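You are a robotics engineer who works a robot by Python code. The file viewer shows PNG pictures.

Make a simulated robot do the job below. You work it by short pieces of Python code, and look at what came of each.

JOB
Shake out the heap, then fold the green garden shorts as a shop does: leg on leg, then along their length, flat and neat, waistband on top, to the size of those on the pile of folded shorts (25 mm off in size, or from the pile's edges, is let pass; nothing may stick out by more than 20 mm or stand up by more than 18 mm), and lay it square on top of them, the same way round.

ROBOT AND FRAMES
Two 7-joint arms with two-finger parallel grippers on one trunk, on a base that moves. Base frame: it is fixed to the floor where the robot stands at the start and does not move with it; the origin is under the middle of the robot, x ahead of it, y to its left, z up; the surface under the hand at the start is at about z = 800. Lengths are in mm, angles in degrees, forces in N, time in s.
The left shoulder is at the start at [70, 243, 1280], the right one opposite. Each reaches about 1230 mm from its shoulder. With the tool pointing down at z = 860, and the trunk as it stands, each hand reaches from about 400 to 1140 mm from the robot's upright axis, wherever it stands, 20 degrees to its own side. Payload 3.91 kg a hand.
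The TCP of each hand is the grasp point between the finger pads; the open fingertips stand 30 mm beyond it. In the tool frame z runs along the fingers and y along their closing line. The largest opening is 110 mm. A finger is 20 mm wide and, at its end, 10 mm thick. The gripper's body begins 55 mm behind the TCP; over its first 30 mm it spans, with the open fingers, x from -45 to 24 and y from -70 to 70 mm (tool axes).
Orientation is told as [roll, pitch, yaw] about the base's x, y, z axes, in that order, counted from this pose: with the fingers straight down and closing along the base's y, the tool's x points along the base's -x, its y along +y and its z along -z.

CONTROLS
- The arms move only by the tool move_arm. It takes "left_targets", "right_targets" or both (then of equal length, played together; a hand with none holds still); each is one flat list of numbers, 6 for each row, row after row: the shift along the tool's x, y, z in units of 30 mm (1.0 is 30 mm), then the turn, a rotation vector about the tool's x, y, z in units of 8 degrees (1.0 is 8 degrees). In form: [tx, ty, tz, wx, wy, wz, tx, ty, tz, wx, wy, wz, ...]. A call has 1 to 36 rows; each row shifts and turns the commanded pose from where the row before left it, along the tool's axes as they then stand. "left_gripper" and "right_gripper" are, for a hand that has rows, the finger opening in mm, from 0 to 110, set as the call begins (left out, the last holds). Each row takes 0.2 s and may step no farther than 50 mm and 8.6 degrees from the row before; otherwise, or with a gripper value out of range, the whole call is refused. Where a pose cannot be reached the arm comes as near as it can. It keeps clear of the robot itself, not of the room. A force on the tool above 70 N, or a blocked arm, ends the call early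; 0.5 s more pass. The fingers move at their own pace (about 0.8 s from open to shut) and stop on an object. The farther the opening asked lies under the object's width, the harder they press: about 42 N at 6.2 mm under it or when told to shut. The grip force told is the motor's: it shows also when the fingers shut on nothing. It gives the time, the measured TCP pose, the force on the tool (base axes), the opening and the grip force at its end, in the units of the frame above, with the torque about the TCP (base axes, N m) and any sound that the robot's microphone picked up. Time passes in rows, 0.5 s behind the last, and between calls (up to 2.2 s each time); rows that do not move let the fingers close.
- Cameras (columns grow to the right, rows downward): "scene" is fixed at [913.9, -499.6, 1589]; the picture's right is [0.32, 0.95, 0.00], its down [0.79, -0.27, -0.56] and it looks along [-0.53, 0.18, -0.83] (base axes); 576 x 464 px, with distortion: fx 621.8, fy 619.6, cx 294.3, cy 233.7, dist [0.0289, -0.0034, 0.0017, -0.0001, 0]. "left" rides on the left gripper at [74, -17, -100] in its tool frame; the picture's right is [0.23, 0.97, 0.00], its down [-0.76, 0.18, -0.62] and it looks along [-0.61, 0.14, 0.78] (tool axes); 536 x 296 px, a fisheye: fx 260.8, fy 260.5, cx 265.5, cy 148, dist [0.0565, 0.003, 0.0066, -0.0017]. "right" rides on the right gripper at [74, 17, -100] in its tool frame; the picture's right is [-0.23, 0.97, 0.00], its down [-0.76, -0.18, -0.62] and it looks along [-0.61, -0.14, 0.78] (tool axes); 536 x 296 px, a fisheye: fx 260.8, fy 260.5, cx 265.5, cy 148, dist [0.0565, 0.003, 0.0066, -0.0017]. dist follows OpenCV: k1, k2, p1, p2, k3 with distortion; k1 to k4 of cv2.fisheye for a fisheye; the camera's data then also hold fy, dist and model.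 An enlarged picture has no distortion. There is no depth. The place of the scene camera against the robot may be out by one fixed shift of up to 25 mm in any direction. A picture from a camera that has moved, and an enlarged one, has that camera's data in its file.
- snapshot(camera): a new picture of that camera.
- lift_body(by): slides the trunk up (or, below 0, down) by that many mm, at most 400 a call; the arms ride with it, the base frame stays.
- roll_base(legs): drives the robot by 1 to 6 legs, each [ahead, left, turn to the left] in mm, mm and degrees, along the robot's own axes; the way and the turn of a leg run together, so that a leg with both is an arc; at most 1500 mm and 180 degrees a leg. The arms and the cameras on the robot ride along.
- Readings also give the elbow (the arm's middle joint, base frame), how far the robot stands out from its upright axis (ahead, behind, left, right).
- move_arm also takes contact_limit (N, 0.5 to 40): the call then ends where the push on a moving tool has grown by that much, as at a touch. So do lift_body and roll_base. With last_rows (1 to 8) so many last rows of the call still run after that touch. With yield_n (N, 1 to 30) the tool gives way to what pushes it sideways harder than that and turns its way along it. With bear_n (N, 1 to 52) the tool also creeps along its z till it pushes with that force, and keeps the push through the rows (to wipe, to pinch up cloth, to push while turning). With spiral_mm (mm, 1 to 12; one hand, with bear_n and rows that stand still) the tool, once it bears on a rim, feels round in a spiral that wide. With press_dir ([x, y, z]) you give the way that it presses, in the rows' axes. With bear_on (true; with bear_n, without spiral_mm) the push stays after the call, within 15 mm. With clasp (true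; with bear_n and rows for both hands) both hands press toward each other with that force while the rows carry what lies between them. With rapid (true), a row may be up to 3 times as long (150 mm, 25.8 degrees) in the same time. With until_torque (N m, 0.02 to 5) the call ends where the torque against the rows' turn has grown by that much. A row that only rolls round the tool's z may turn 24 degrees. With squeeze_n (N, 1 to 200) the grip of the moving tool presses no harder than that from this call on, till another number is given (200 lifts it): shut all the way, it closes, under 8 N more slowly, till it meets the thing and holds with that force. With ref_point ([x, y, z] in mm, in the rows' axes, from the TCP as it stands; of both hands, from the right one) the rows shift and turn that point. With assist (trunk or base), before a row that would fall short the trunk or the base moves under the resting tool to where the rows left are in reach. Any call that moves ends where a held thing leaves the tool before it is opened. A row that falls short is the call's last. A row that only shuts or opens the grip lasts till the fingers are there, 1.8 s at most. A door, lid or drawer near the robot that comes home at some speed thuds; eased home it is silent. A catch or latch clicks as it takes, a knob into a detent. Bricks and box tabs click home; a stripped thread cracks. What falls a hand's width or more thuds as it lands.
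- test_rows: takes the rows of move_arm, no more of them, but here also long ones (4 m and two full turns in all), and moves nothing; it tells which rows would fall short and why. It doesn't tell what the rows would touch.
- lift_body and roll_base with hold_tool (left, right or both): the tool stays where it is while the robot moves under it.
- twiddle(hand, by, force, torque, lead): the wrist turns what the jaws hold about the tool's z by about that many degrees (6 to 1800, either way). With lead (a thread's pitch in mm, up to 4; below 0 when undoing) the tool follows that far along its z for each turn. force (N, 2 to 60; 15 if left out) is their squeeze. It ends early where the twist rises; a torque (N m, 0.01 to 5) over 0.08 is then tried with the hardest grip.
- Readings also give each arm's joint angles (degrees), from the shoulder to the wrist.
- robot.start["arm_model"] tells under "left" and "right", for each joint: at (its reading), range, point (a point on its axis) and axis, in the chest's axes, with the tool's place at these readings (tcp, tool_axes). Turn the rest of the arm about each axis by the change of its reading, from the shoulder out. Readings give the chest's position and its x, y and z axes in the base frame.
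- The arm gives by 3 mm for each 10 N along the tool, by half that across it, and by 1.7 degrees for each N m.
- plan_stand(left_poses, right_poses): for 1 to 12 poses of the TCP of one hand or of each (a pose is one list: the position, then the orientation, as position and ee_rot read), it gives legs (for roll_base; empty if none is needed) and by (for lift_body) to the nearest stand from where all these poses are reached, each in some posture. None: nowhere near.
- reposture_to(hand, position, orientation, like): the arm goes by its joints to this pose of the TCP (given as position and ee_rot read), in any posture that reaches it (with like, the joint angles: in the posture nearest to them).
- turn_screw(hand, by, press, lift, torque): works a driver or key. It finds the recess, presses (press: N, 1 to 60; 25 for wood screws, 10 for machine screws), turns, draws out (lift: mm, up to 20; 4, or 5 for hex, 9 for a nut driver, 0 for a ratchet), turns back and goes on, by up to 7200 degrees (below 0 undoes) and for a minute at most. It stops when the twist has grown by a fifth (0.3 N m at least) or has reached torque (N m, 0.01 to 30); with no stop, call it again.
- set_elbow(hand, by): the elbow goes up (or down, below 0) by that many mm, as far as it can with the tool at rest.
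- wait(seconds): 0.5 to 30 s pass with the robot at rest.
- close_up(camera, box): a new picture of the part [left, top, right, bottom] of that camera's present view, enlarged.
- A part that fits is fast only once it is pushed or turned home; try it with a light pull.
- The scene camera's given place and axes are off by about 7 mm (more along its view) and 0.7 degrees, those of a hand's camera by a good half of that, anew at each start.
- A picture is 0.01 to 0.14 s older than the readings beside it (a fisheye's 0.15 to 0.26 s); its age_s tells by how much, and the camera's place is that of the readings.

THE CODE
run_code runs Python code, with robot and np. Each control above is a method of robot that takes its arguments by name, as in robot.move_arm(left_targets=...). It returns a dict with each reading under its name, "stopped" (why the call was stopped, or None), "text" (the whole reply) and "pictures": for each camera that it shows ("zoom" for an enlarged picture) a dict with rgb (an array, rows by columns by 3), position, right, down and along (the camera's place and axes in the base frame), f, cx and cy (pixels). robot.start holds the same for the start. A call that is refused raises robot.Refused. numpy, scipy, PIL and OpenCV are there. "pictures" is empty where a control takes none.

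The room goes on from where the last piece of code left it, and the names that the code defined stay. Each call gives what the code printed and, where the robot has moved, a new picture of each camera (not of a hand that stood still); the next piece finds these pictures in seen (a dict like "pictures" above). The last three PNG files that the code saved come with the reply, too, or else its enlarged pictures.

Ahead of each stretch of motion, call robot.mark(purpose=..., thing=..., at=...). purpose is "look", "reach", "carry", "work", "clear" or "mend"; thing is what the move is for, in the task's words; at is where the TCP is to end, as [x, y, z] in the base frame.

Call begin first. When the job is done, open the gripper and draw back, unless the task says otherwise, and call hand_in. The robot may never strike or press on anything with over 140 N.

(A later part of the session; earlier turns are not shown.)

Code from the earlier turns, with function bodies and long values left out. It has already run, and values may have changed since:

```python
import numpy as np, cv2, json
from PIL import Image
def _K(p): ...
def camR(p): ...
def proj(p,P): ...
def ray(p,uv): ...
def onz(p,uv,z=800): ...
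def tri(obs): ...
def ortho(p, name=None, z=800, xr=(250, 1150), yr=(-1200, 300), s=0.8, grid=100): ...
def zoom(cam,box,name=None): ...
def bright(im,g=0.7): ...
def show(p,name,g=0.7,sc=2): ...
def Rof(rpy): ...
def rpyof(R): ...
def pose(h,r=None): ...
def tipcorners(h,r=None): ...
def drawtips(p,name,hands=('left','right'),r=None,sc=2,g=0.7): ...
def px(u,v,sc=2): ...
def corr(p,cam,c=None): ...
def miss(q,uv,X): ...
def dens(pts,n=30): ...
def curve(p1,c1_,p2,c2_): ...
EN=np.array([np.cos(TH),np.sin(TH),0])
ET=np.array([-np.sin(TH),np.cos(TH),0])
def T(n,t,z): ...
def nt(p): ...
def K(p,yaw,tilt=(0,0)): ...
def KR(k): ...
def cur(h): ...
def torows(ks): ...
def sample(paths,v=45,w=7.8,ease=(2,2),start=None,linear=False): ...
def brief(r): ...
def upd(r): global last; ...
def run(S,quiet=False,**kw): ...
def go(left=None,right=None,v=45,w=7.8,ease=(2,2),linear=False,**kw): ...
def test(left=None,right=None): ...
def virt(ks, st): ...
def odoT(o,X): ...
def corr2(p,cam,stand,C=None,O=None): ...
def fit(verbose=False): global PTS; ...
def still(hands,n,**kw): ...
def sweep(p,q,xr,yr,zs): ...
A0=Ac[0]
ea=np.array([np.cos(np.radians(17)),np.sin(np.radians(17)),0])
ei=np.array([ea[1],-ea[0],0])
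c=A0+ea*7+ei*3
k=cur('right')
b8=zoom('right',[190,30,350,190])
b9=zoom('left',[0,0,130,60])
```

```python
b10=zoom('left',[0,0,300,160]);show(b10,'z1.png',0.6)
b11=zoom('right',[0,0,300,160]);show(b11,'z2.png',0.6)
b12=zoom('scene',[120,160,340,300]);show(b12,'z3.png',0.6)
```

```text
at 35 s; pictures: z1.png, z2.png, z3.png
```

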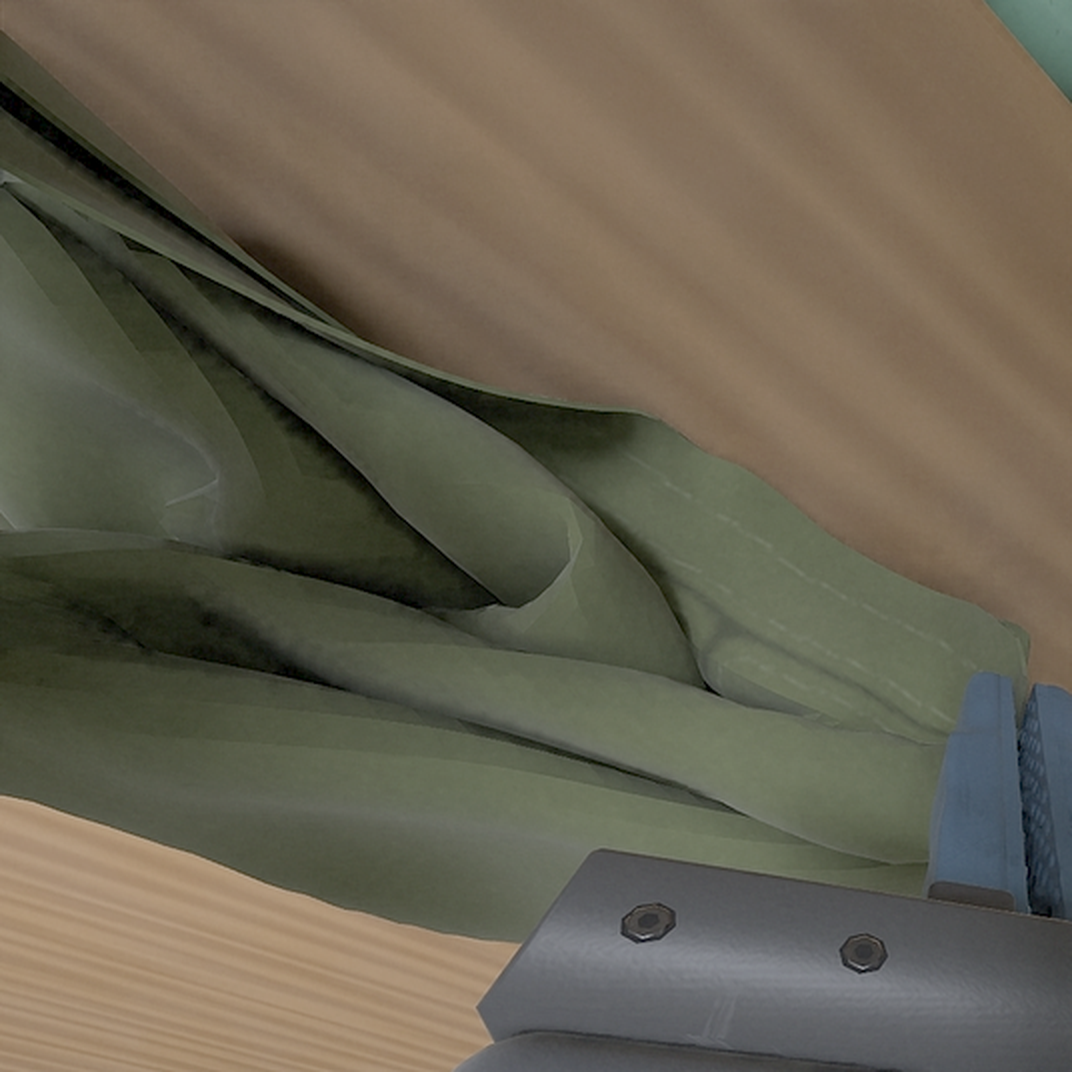

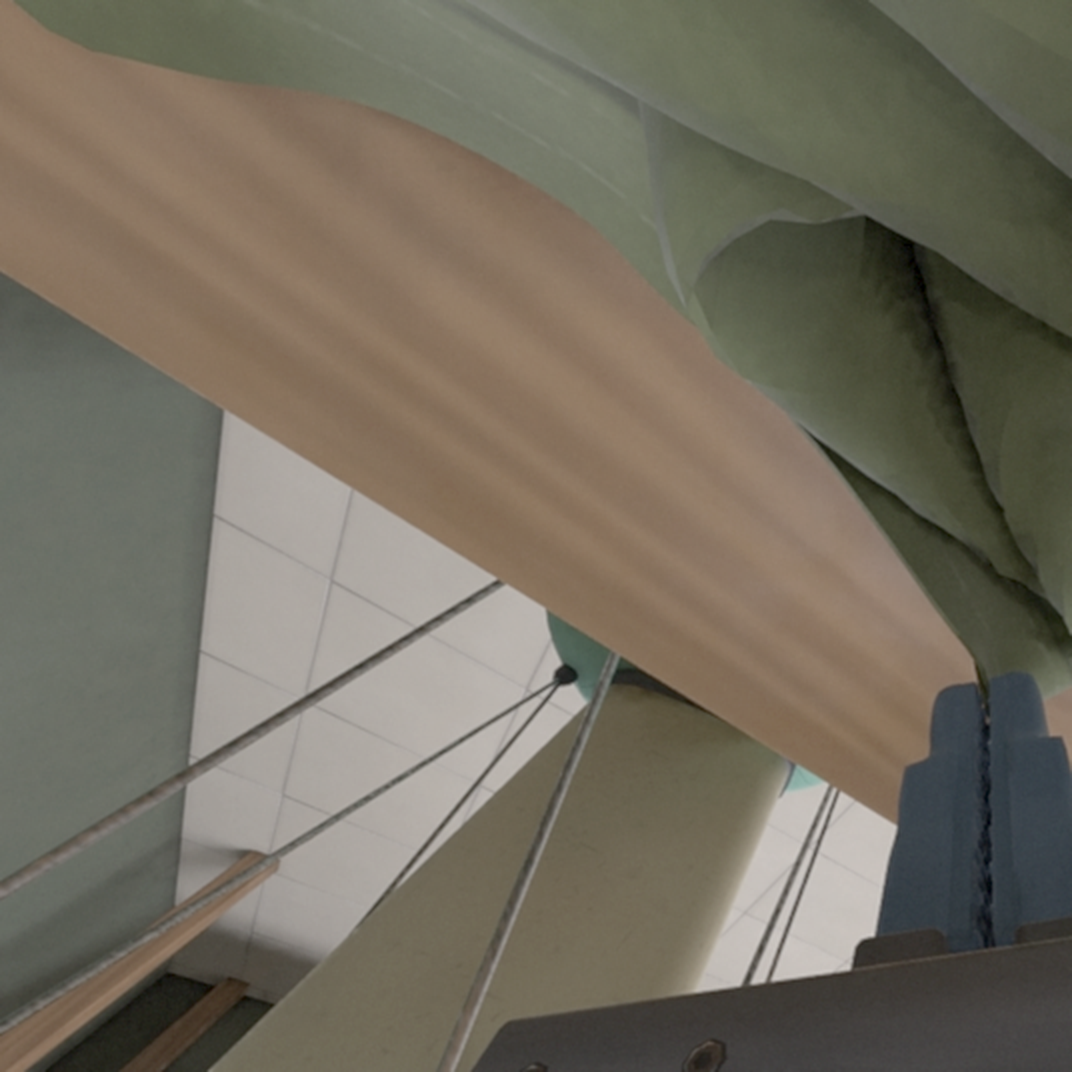

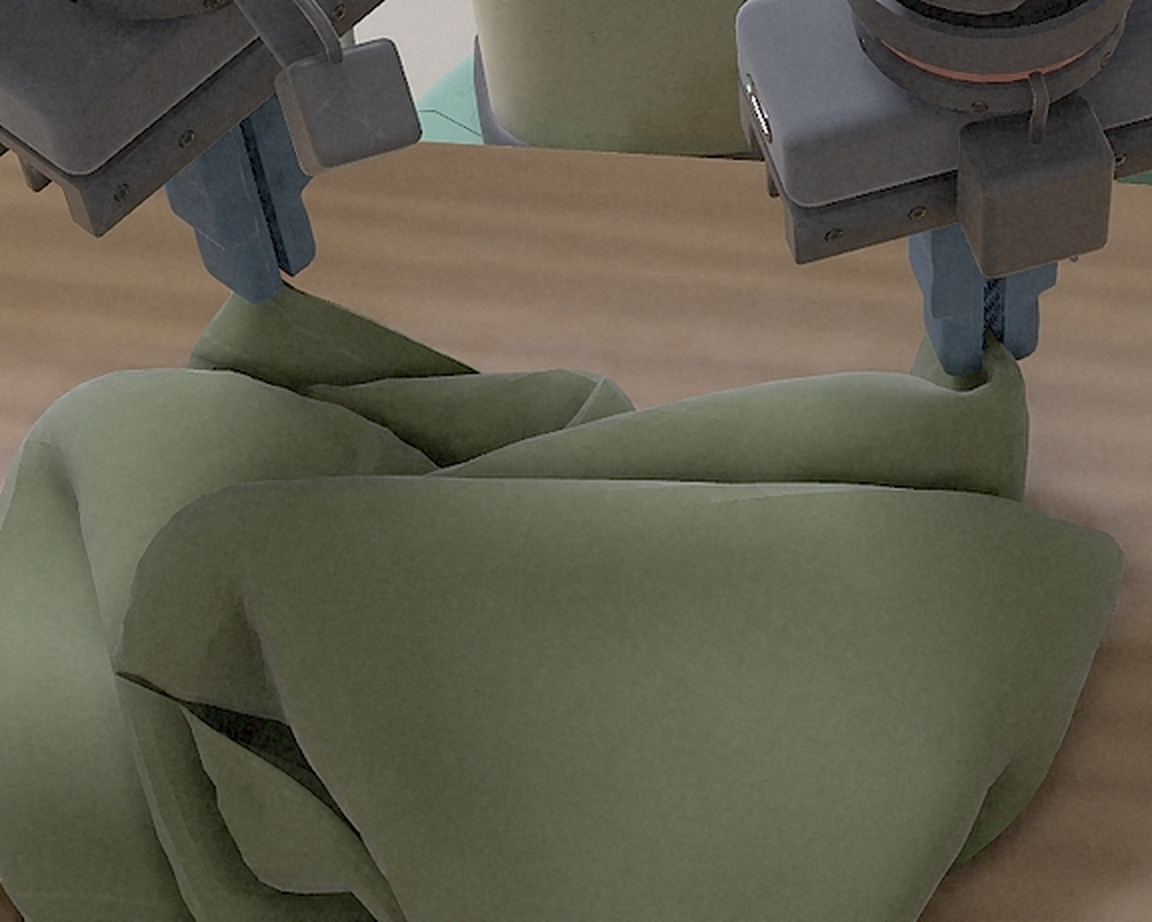

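```python
print(nt(cur('left')[:3]),nt(cur('right')[:3]))
robot.mark(purpose='work',thing='lift and shake out the green shorts',at=[float(v) for v in T(680,-110,1200)])
r=go(left=[K(T(570,-115,980),-10),K(T(670,-105,1200),-18)],right=[K(T(570,-322,985),-128),K(T(670,-320,1200),-113)],v=32)
b10=zoom('left',[0,0,300,160]);show(b10,'z1.png',0.6)
b11=zoom('right',[150,0,400,160]);show(b11,'z2.png',0.6)
```

```text
[ 526.56539126 -118.25522705] [ 524.65584106 -309.28748511]
rows 13
t 38.3 stopped: None
  left [575.5, -357.5, 1199.8] [0.2, 0.0, -17.8] F [-0.2, -0.3, -1.4] w 4.1 grip 42.1 q [121.0, 30.9, -111.7, 117.7, -68.7, 74.5, -106.9] elb [535.0, 132.0, 1517.0]
  right [491.3, -555.3, 1200.3] [0.0, 0.1, -112.9] F [0.0, 0.3, -0.6] w 1.9 grip 37.0 q [87.0, 52.5, -71.6, 128.0, -82.0, 103.5, -3.0] elb [236.0, -971.0, 1273.0]
   ["left joints allow a turn about the tool's z of: [70.0, -300.0]", "right joints allow a turn about the tool's z of: [170.0, -160.0]"]
at 39 s; pictures: scene, right, left, z1.png, z2.png
```

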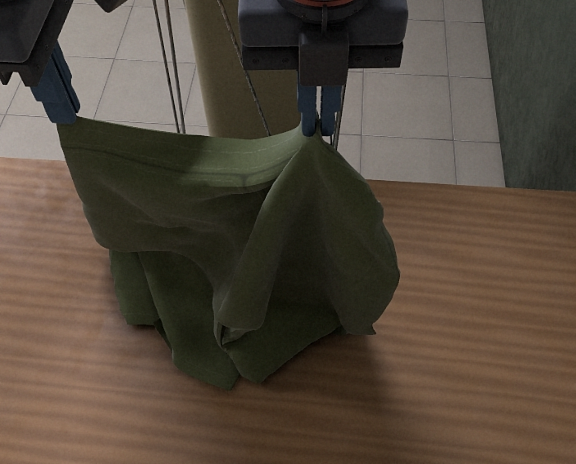

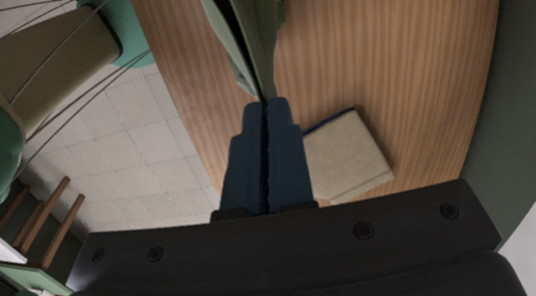

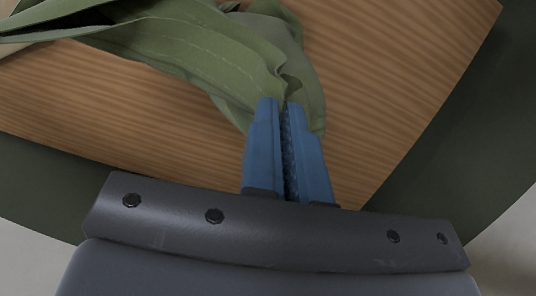

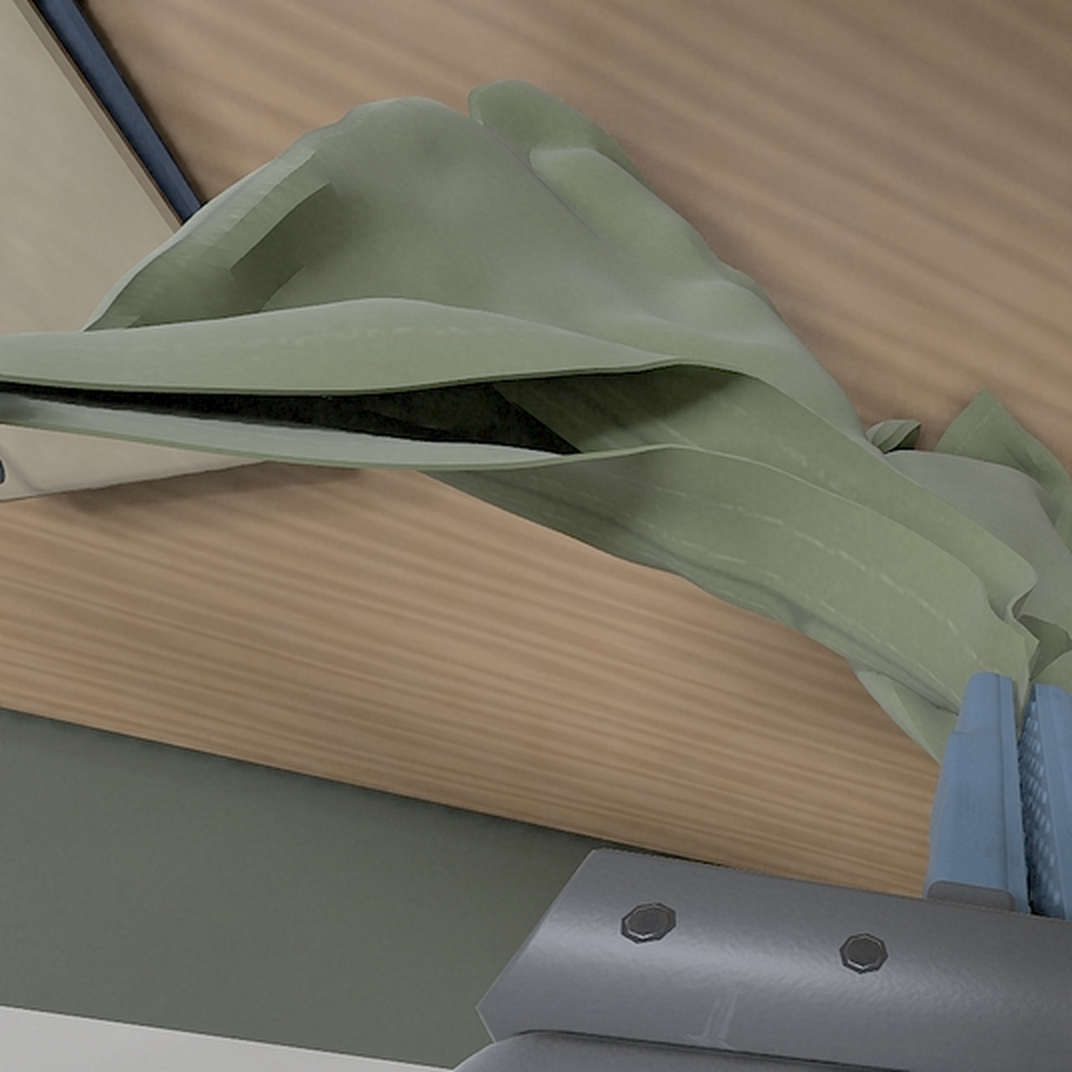

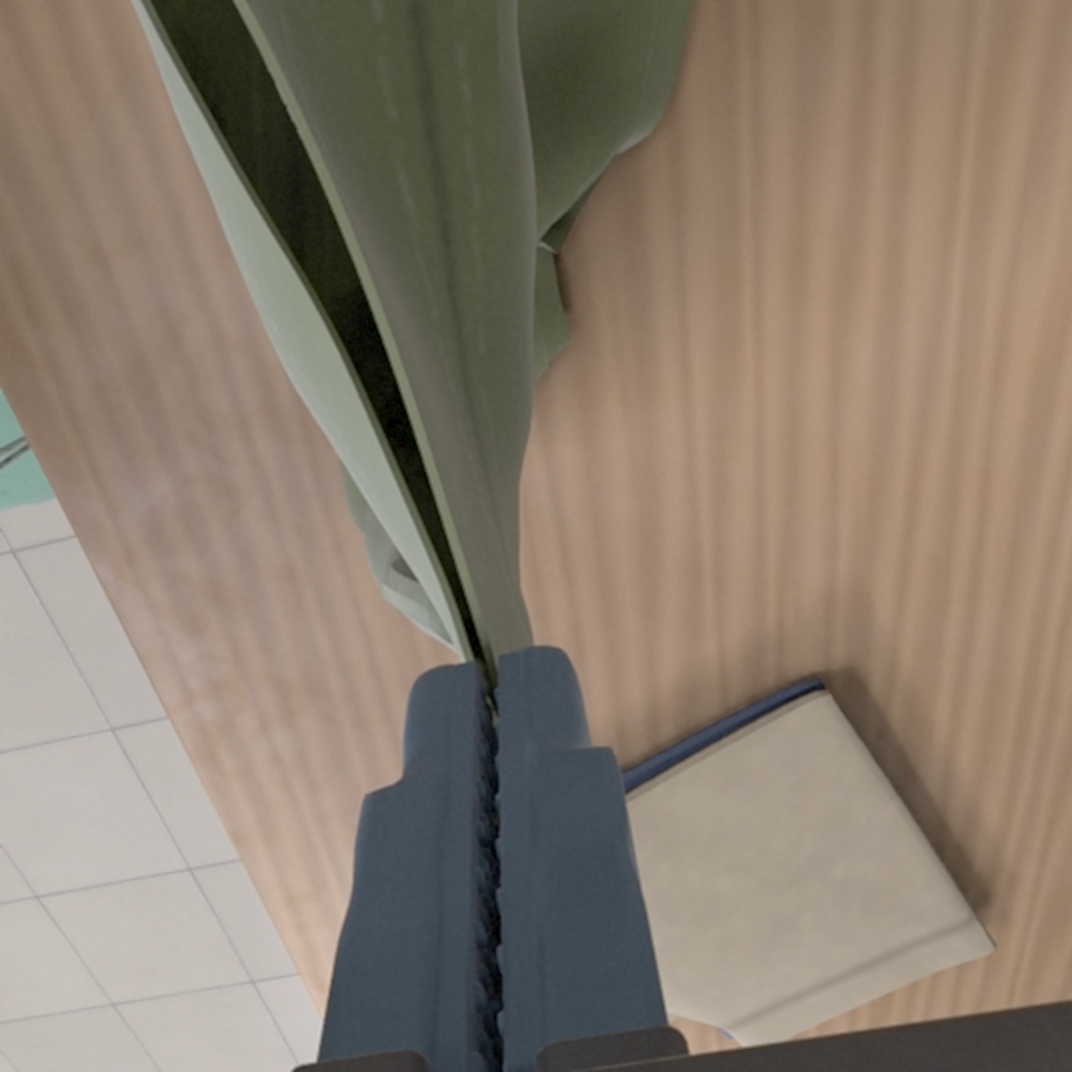

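```python
d1=zoom('scene',[40,95,420,400]);show(d1,'z1.png',0.55)
d2=zoom('left',[190,0,350,140]);show(d2,'z2.png',0.6)
d3=zoom('right',[150,0,340,30]);show(d3,'z3.png',0.6)
```

```text
at 39 s; pictures: z1.png, z2.png, z3.png
```

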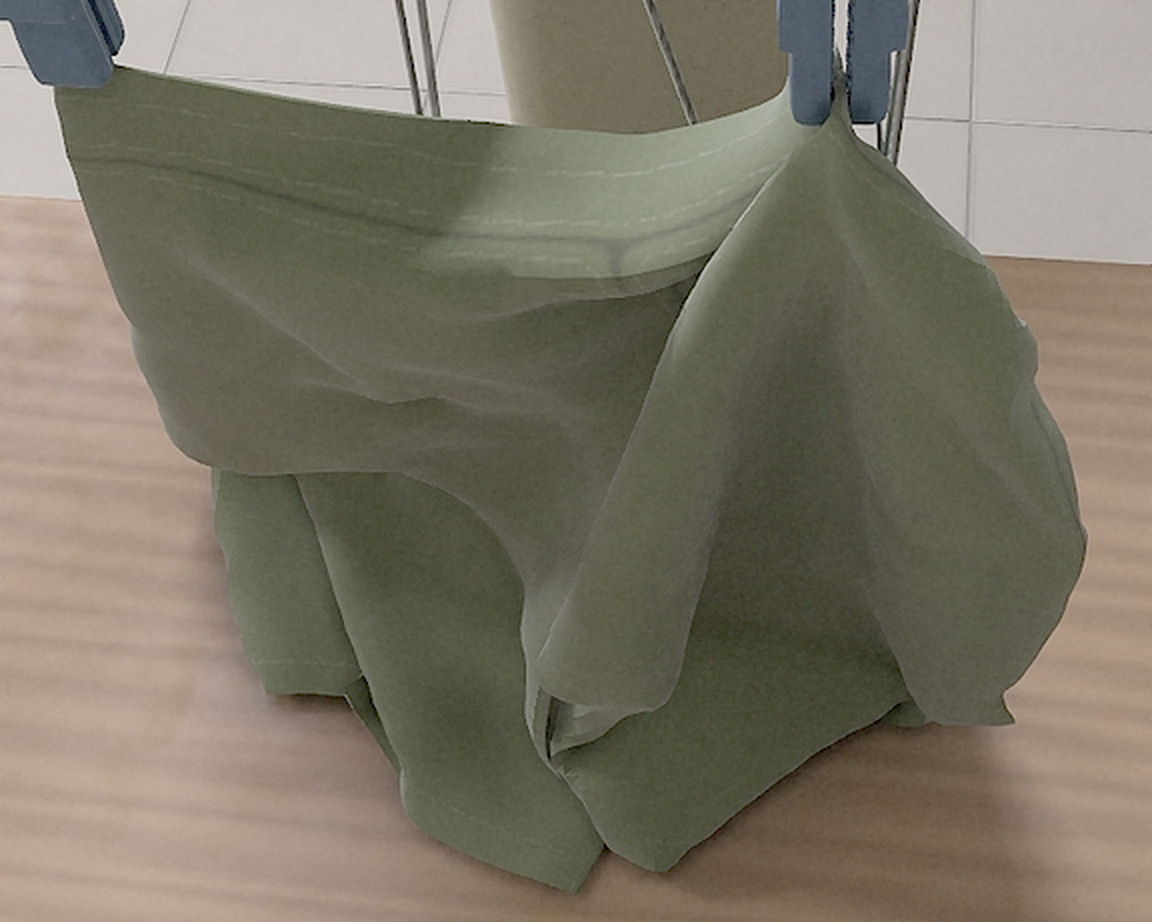

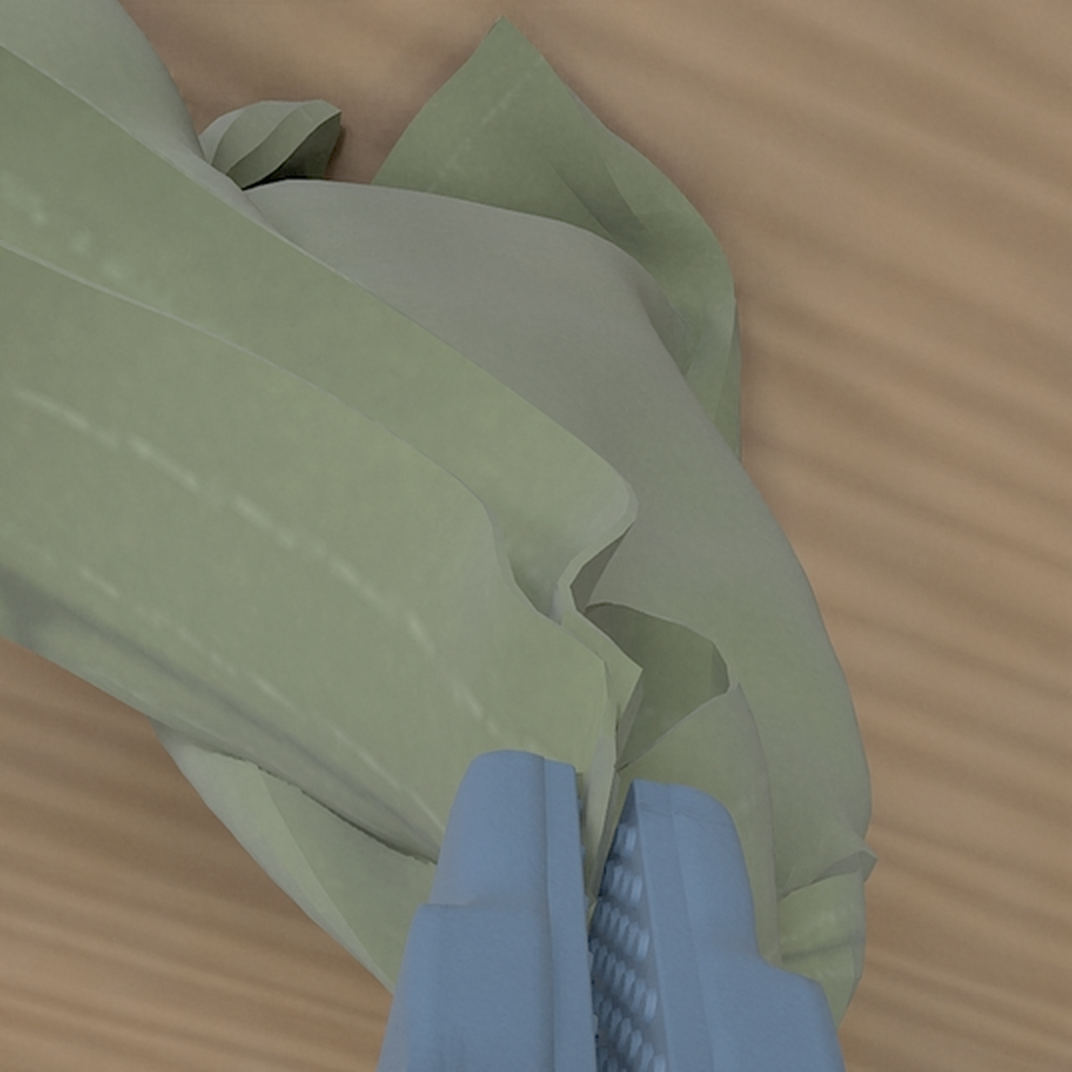

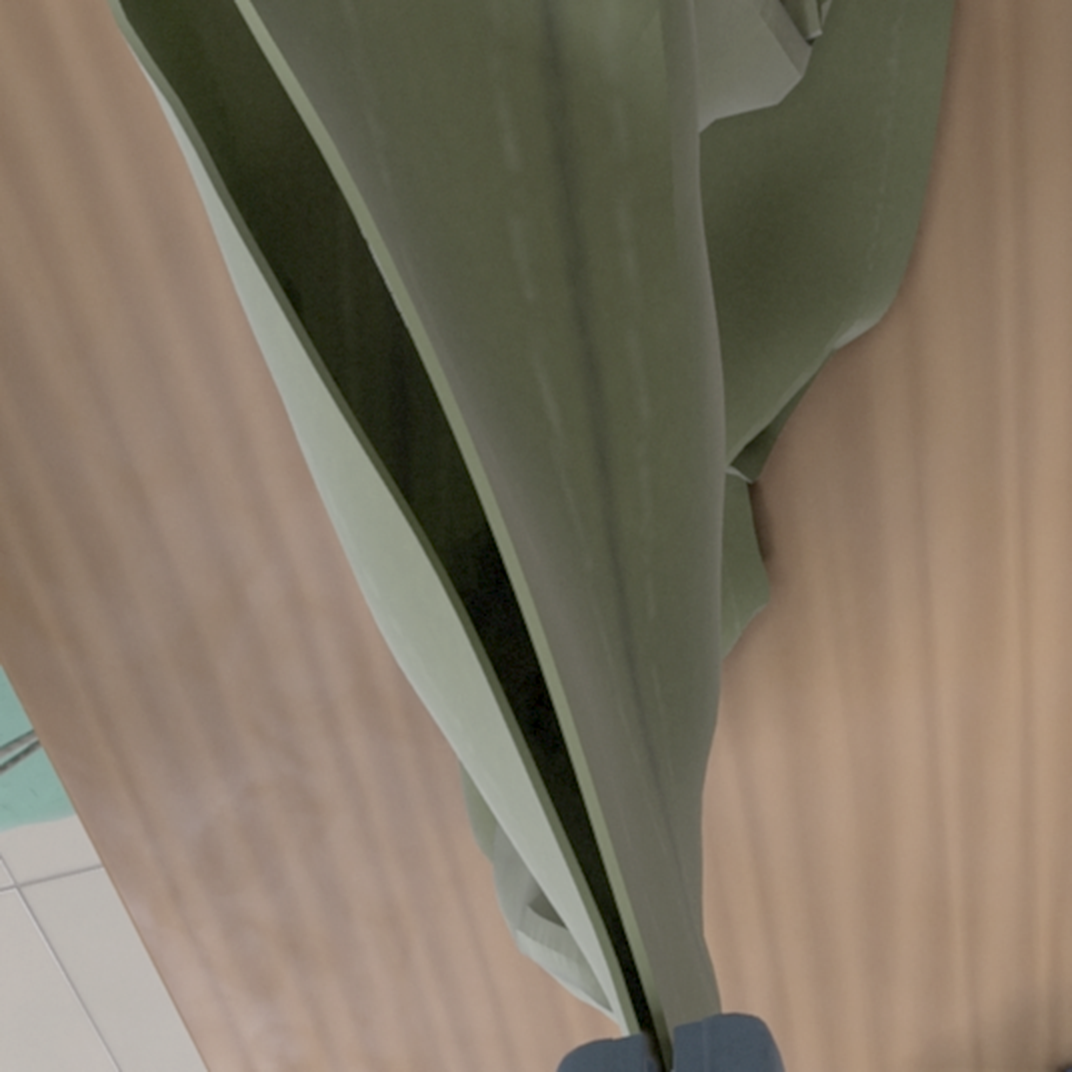

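```python
D1=corr(d1,'scene');D2=corr(d2,'left');D3=corr(d3,'right')
for n_,o in {'Bprime':[(D1,px(1027,325)),(D2,px(876,858))],'hem outer L':[(D1,px(1012,722)),(D2,px(502,17))],'centre seam':[(D1,px(618,243)),(D2,px(15,610))]}.items():
    X,e=tri(o);print(n_,X,nt(X).round(),e)
print(nt(onz(D1,[px(578,890),px(665,868),px(270,692),px(910,715)],803)).round())
print('tips',nt(cur('left')[:3]),nt(cur('right')[:3]))
```

```text
Bprime [ 621.5 -312.7 1100. ] [694. -45.] [0.1, 0.1]
hem outer L [ 571.4 -314.8  727.9] [649. -67.] [55.7, 55.7]
centre seam [ 565.8 -423.4 1118.9] [ 686. -169.] [0.1, 0.1]
[[ 778. -198.]
 [ 766. -163.]
 [ 699. -345.]
 [ 690.  -63.]]
tips [ 669.4369216  -104.21472066] [ 669.21703015 -319.1901417 ]
at 39 s; pictures: none, as the robot has not moved
```

```python
Lp=[K(T(560,-125,1020),-20),K(T(510,-175,900),-23),K(T(495,-235,842),-23)]
Rp=[K(T(560,-340,1020),-113),K(T(510,-392,905),-113),K(T(495,-455,850),-113)]
t_=test(Lp,Rp)
if 'every row' in t_['text']:
    robot.mark(purpose='mend',thing='set the waistband down to take its true corner',at=[float(v) for v in T(495,-235,842)])
    r=go(left=Lp,right=Rp,v=35)
    e1=zoom('scene',[20,140,400,420]);show(e1,'z1.png',0.6)
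```

```text
every row is in reach
rows 15
t 42.7 stopped: None
  left [362.9, -410.1, 843.3] [-0.2, -0.2, -23.0] F [0.0, 0.2, 0.8] w 4.1 grip 41.9 q [94.4, 11.0, -125.9, 126.9, -109.9, 59.7, -70.9] elb [613.0, -63.0, 1299.0]
  right [278.3, -613.8, 850.0] [0.0, -0.1, -112.9] F [0.2, 0.5, 0.1] w 1.9 grip 37.2 q [56.1, 72.6, -92.8, 143.6, -125.5, 78.3, -4.0] elb [24.0, -1025.0, 1168.0]
   ["left joints allow a turn about the tool's z of: [110.0, -280.0]", "right joints allow a turn about the tool's z of: [180.0, -170.0]"]
at 43 s; pictures: scene, right, left, z1.png
```

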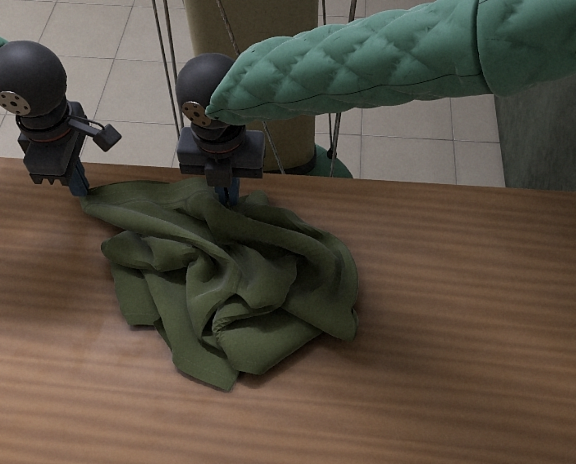

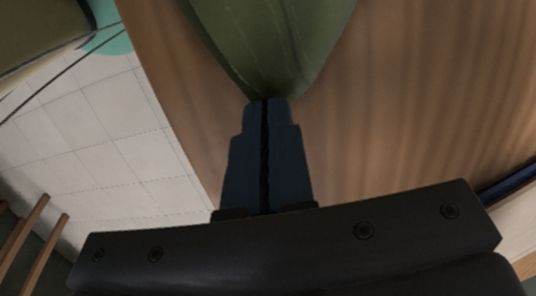

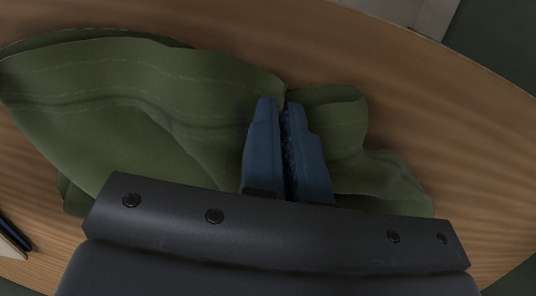

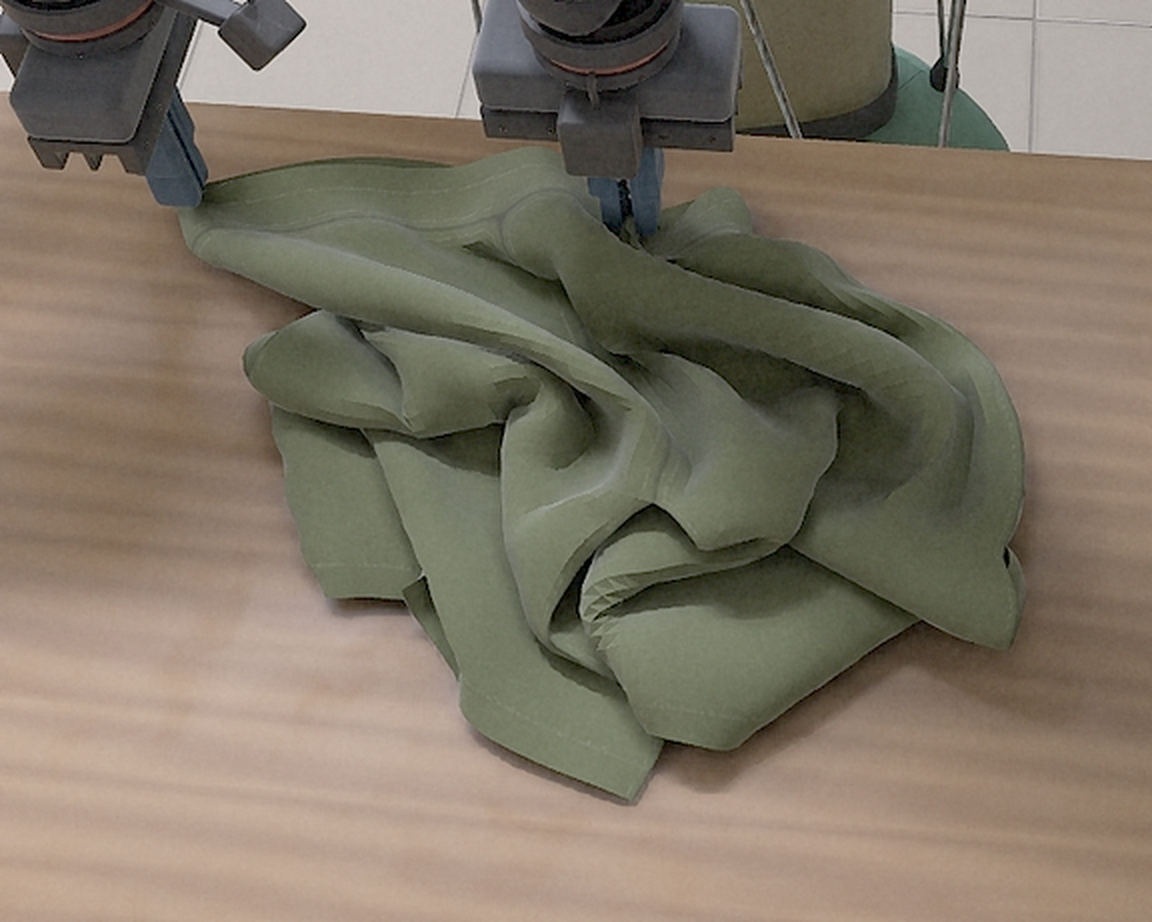

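```python
e2=zoom('left',[270,55,440,225]);show(e2,'z1.png',0.5)
e3=zoom('scene',[205,165,325,261]);show(e3,'z2.png',0.55)
```

```text
at 43 s; pictures: z1.png, z2.png
```

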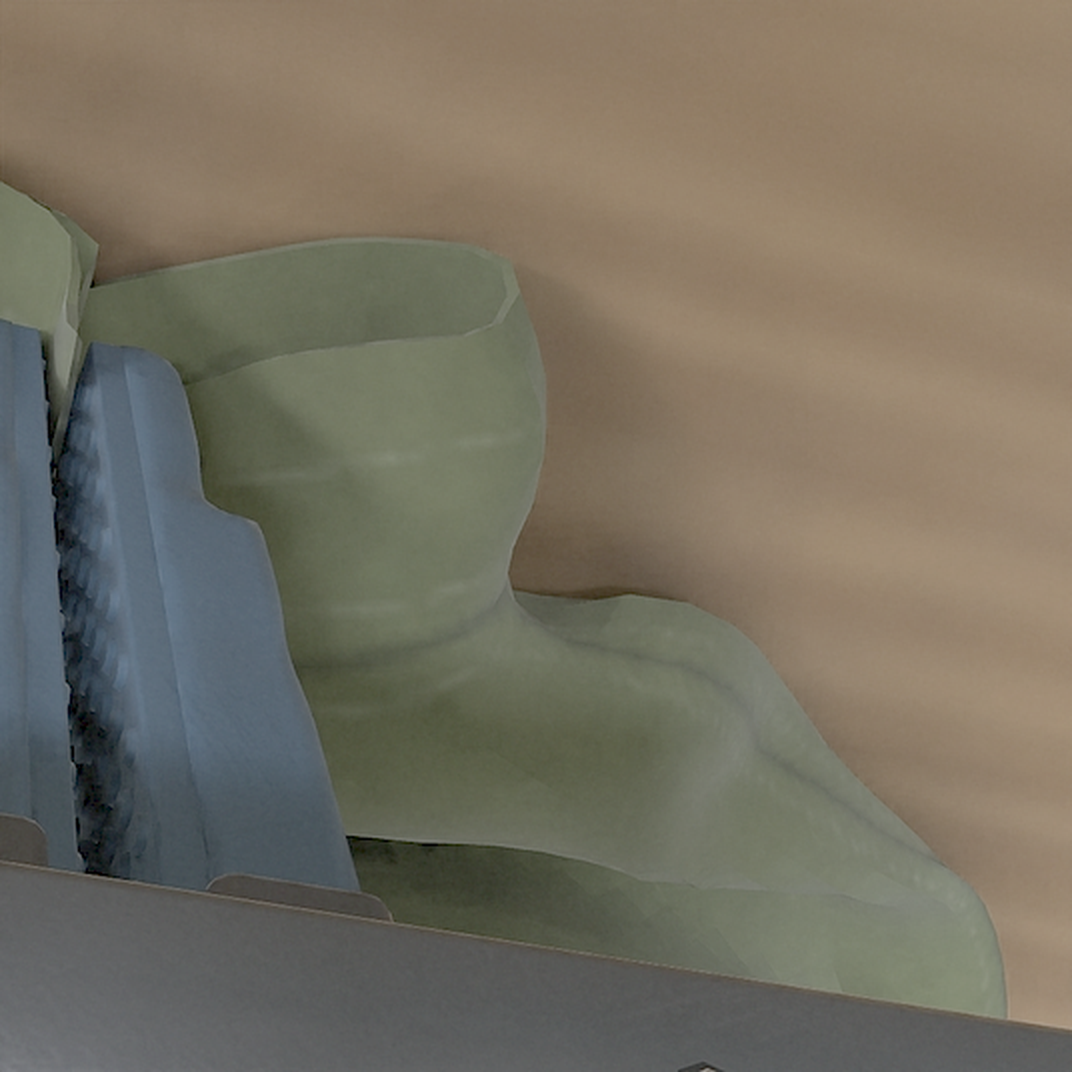

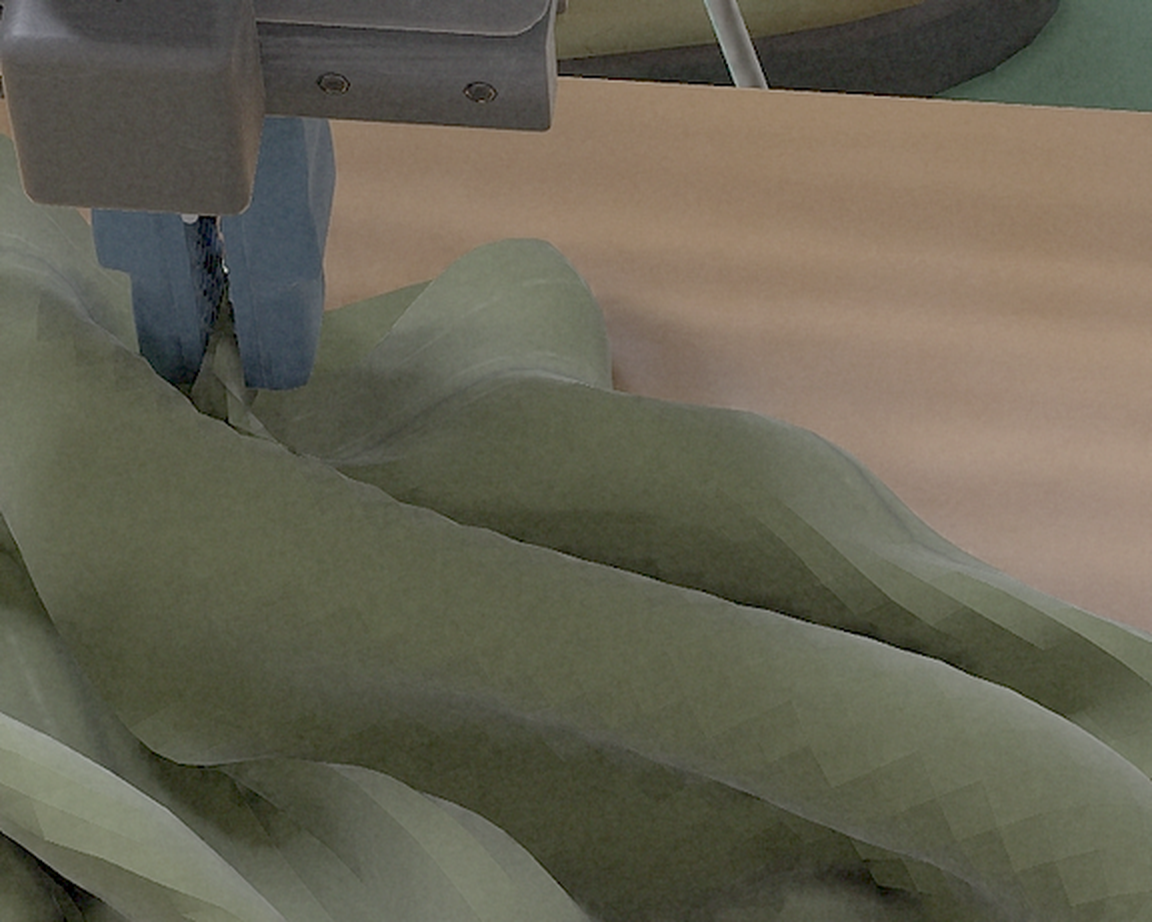

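```python
E2=corr(e2,'left');E3=corr(e3,'scene')
for o in([(E2,px(512,285)),(E3,px(535,240))],[(E2,px(507,597)),(E3,px(560,378))]):
    X,e=tri(o);print(X,nt(X).round(),e)
robot.mark(purpose='mend',thing='true waistband corner of the green shorts',at=[float(v) for v in T(490,-200,890)])
k=cur('left')
S=sample({'left':[K(k[:3]+[0,0,30],-23),K(T(492,-205,895),-23)]},v=20,ease=(1,1))
S['left']=np.vstack([S['left'][:1],S['left'][:1],S['left']])
r=run(S,left_gripper=22)
e4=zoom('left',[190,30,380,220]);show(e4,'z1.png',0.5)
e5=zoom('scene',[190,150,330,262]);show(e5,'z2.png',0.55)
```

```text
[ 357.9 -360.   809.8] [ 470. -192.] [0.3, 0.3]
[ 391.5 -363.7  820.2] [ 502. -182.] [2.5, 2.5]
rows 7
t 44.9 stopped: None
  left [373.2, -380.7, 894.3] [-0.2, -0.1, -23.0] F [-0.2, -0.5, -0.1] w 22.1 grip 0.1 q [99.3, 15.4, -124.5, 131.5, -106.1, 60.1, -73.2] elb [611.0, -21.0, 1344.0]
  right [278.4, -613.9, 850.0] [0.0, -0.1, -112.9] F [0.4, 0.3, 0.3] w 1.9 grip 37.0 q [56.1, 72.7, -92.8, 143.6, -125.4, 78.3, -4.1] elb [23.0, -1026.0, 1168.0]
   ["left joints allow a turn about the tool's z of: [100.0, -270.0]"]
at 45 s; pictures: scene, left, z1.png, z2.png
```

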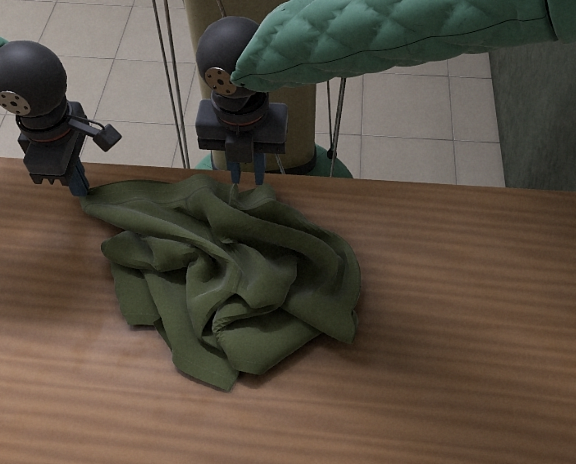

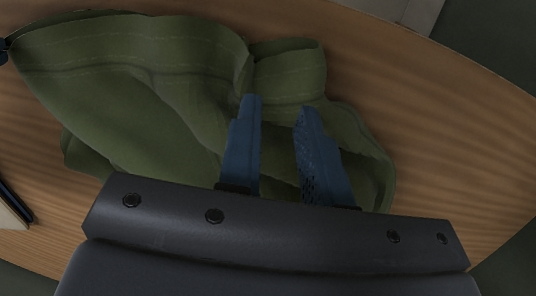

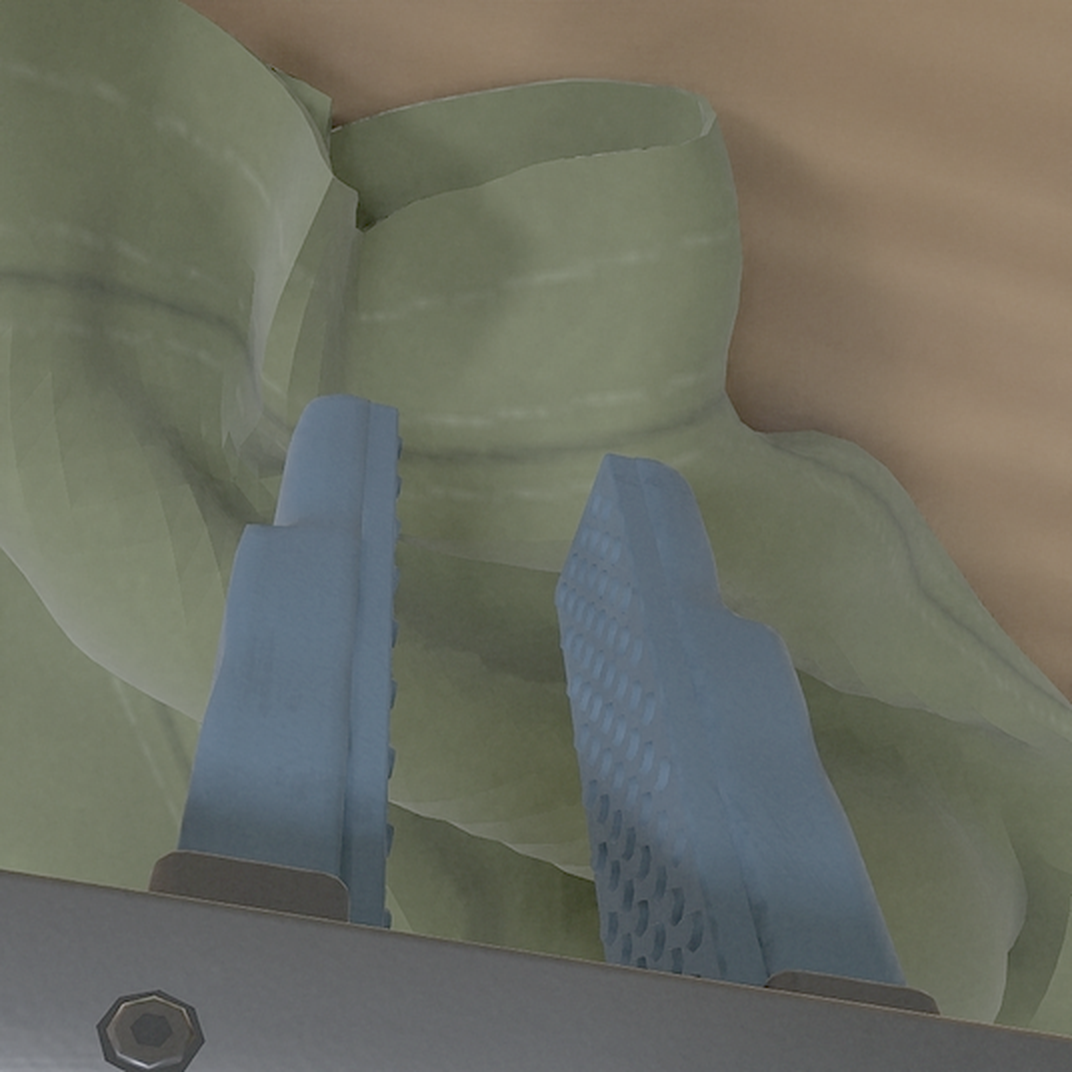

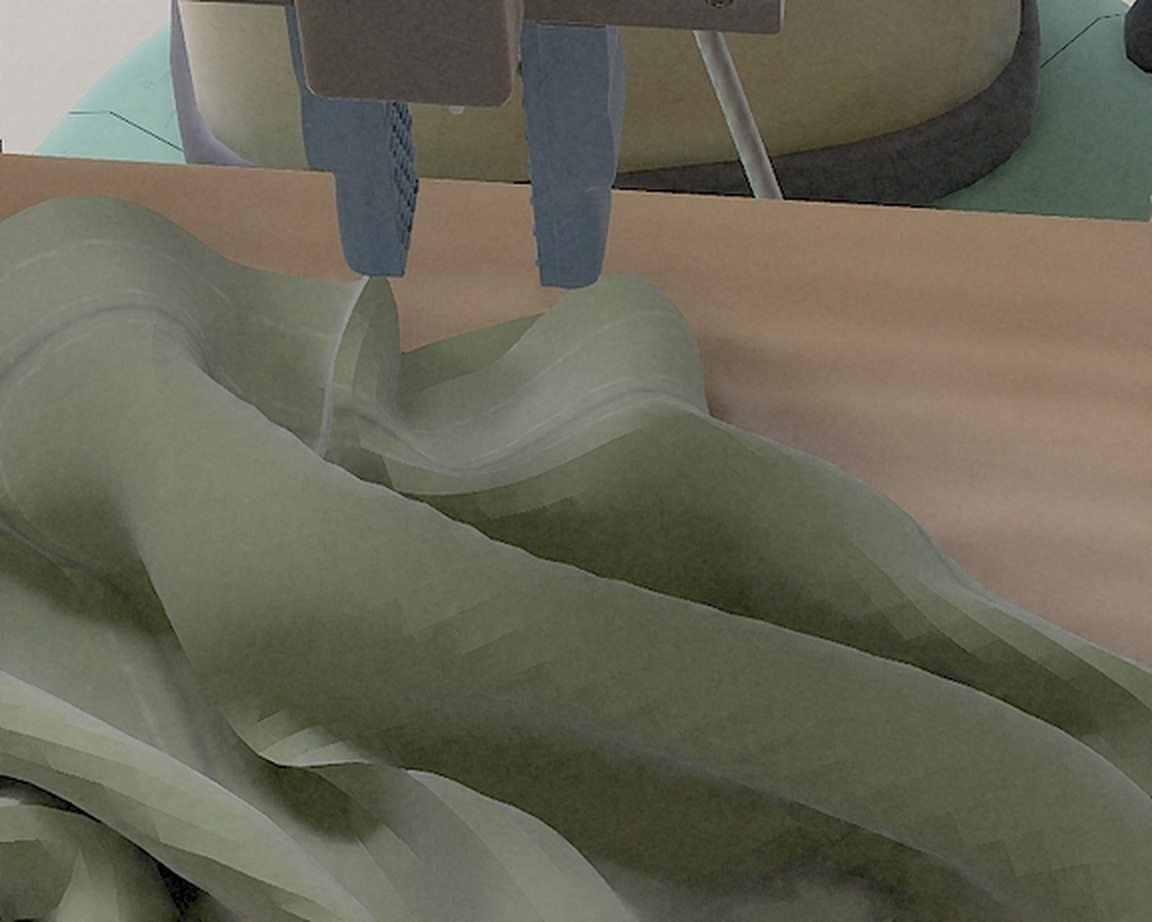

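```python
E4=corr(e4,'left');E5=corr(e5,'scene')
for o in([(E4,px(712,122)),(E5,px(640,275))],[(E4,px(725,400)),(E5,px(690,408))],[(E4,px(745,428)),(E5,px(712,418))]):
    X,e=tri(o);print(X,nt(X).round(),e)
print(nt(onz(E4,[px(335,130),px(580,80),px(700,92)],803)).round(),nt(onz(E4,[px(365,228),px(560,160),px(360,320),px(420,455)],810)).round())
def orthoT(p,name=None,z=803,nr=(400,1100),tr=(-500,300),s=1.2,grid=50,g=0.7):
    W=int((tr[1]-tr[0])*s);H=int((nr[1]-nr[0])*s)
    jj,ii=np.meshgrid(np.arange(W),np.arange(H))
    P=(nr[1]-ii/s)[...,None]*EN+(tr[1]-jj/s)[...,None]*ET+np.array([0,0,z])
    uv=proj(p,P).reshape(H,W,2).astype(np.float32)
    im=bright(cv2.remap(np.ascontiguousarray(p['rgb']),uv[...,0],uv[...,1],cv2.INTER_CUBIC),g)
    if grid:
        ov=im.copy()
        for x in range(int(np.ceil(nr[0]/grid))*grid,int(nr[1]),grid):
            i=int((nr[1]-x)*s);cv2.line(ov,(0,i),(W,i),(255,255,255),1)
            for a in(im,ov):cv2.putText(a,str(x),(2,i-2),0,0.4,(255,255,0),1)
        for y in range(int(np.ceil(tr[0]/grid))*grid,int(tr[1]),grid):
            j=int((tr[1]-y)*s);cv2.line(ov,(j,0),(j,H),(255,255,255),1)
            for a in(im,ov):cv2.putText(a,str(y),(j+2,12),0,0.4,(255,255,0),1)
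        im=cv2.addWeighted(ov,0.22,im,0.78,0)
    if name: Image.fromarray(im).save(name)
    return im
orthoT(E4,'z1.png',z=812,nr=(440,560),tr=(-270,-140),s=7,grid=10,g=0.5);
```

```text
[ 351.7 -346.4  812.8] [ 459. -181.] [0.5, 0.5]
[ 388.4 -347.6  819.6] [ 493. -168.] [1.1, 1.1]
[ 392.7 -345.   820.9] [ 496. -164.] [1.0, 1.0]
[[ 474. -229.]
 [ 460. -198.]
 [ 458. -181.]] [[ 484. -222.]
 [ 469. -198.]
 [ 497. -220.]
 [ 517. -207.]]
at 45 s; pictures: z1.png
```

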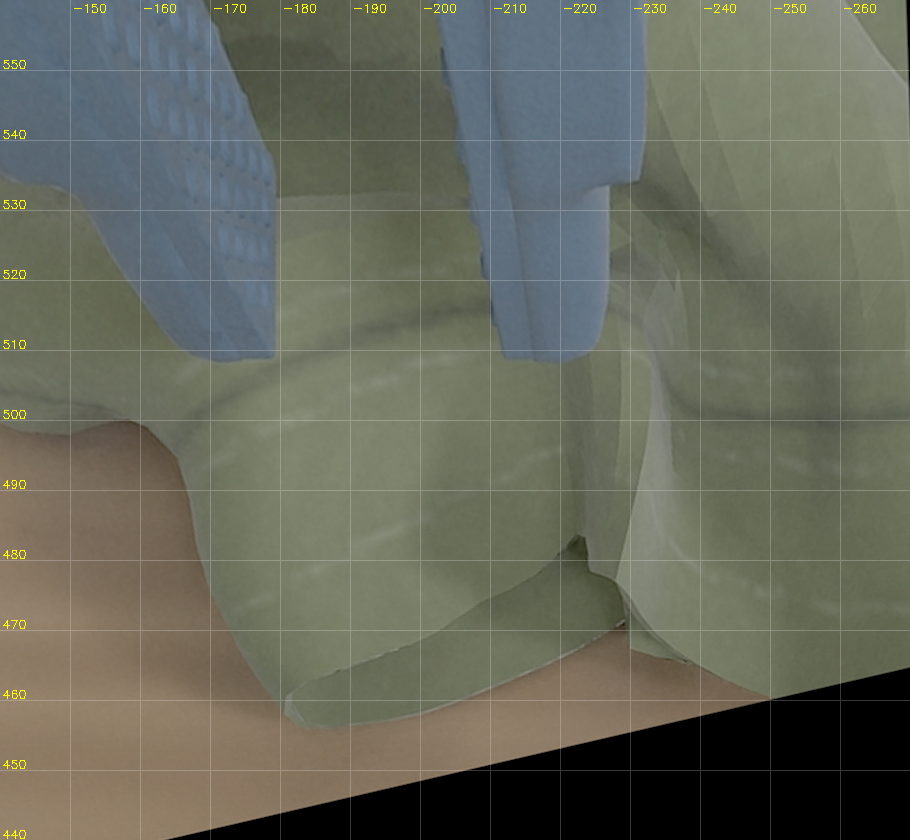

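```python
cB=T(480,-182,0)
robot.mark(purpose='reach',thing='true waistband corner of the green shorts',at=[float(cB[0]),float(cB[1]),834])
r=go(left=[K(cB+[0,0,868],-1),K(cB+[0,0,839],-1)],v=18,ease=(1,2),left_gripper=46)
r=still(['left'],4,bear_n=7)
e6=zoom('left',[190,40,350,200]);show(e6,'z1.png',0.5)
```

```text
rows 7
t 46.8 stopped: None
  left [370.5, -355.0, 838.8] [0.4, 0.2, -1.1] F [0.0, 0.0, 0.0] w 46.2 grip 0.0 q [93.1, 17.9, -126.8, 130.7, -113.0, 61.7, -51.4] elb [614.0, 2.0, 1284.0]
  right [278.7, -613.8, 849.7] [0.0, -0.1, -112.9] F [0.1, 0.3, 0.1] w 1.9 grip 37.4 q [56.2, 72.8, -92.7, 143.7, -125.2, 78.4, -4.1] elb [23.0, -1026.0, 1167.0]
   ["left joints allow a turn about the tool's z of: [130.0, -260.0]"]
t 47.8 stopped: None
  left [371.0, -354.9, 833.1] [0.2, 0.2, -1.1] F [-0.5, 0.1, 6.2] w 45.9 grip 0.0 q [92.6, 18.0, -127.1, 130.3, -113.7, 61.5, -51.4] elb [614.0, 3.0, 1279.0]
  right [278.5, -613.9, 849.8] [0.1, -0.1, -112.9] F [0.2, 0.3, 0.0] w 1.9 grip 37.1 q [56.2, 72.7, -92.7, 143.7, -125.2, 78.4, -4.1] elb [23.0, -1026.0, 1167.0]
   ["left joints allow a turn about the tool's z of: [130.0, -260.0]"]
at 48 s; pictures: scene, left, z1.png
```

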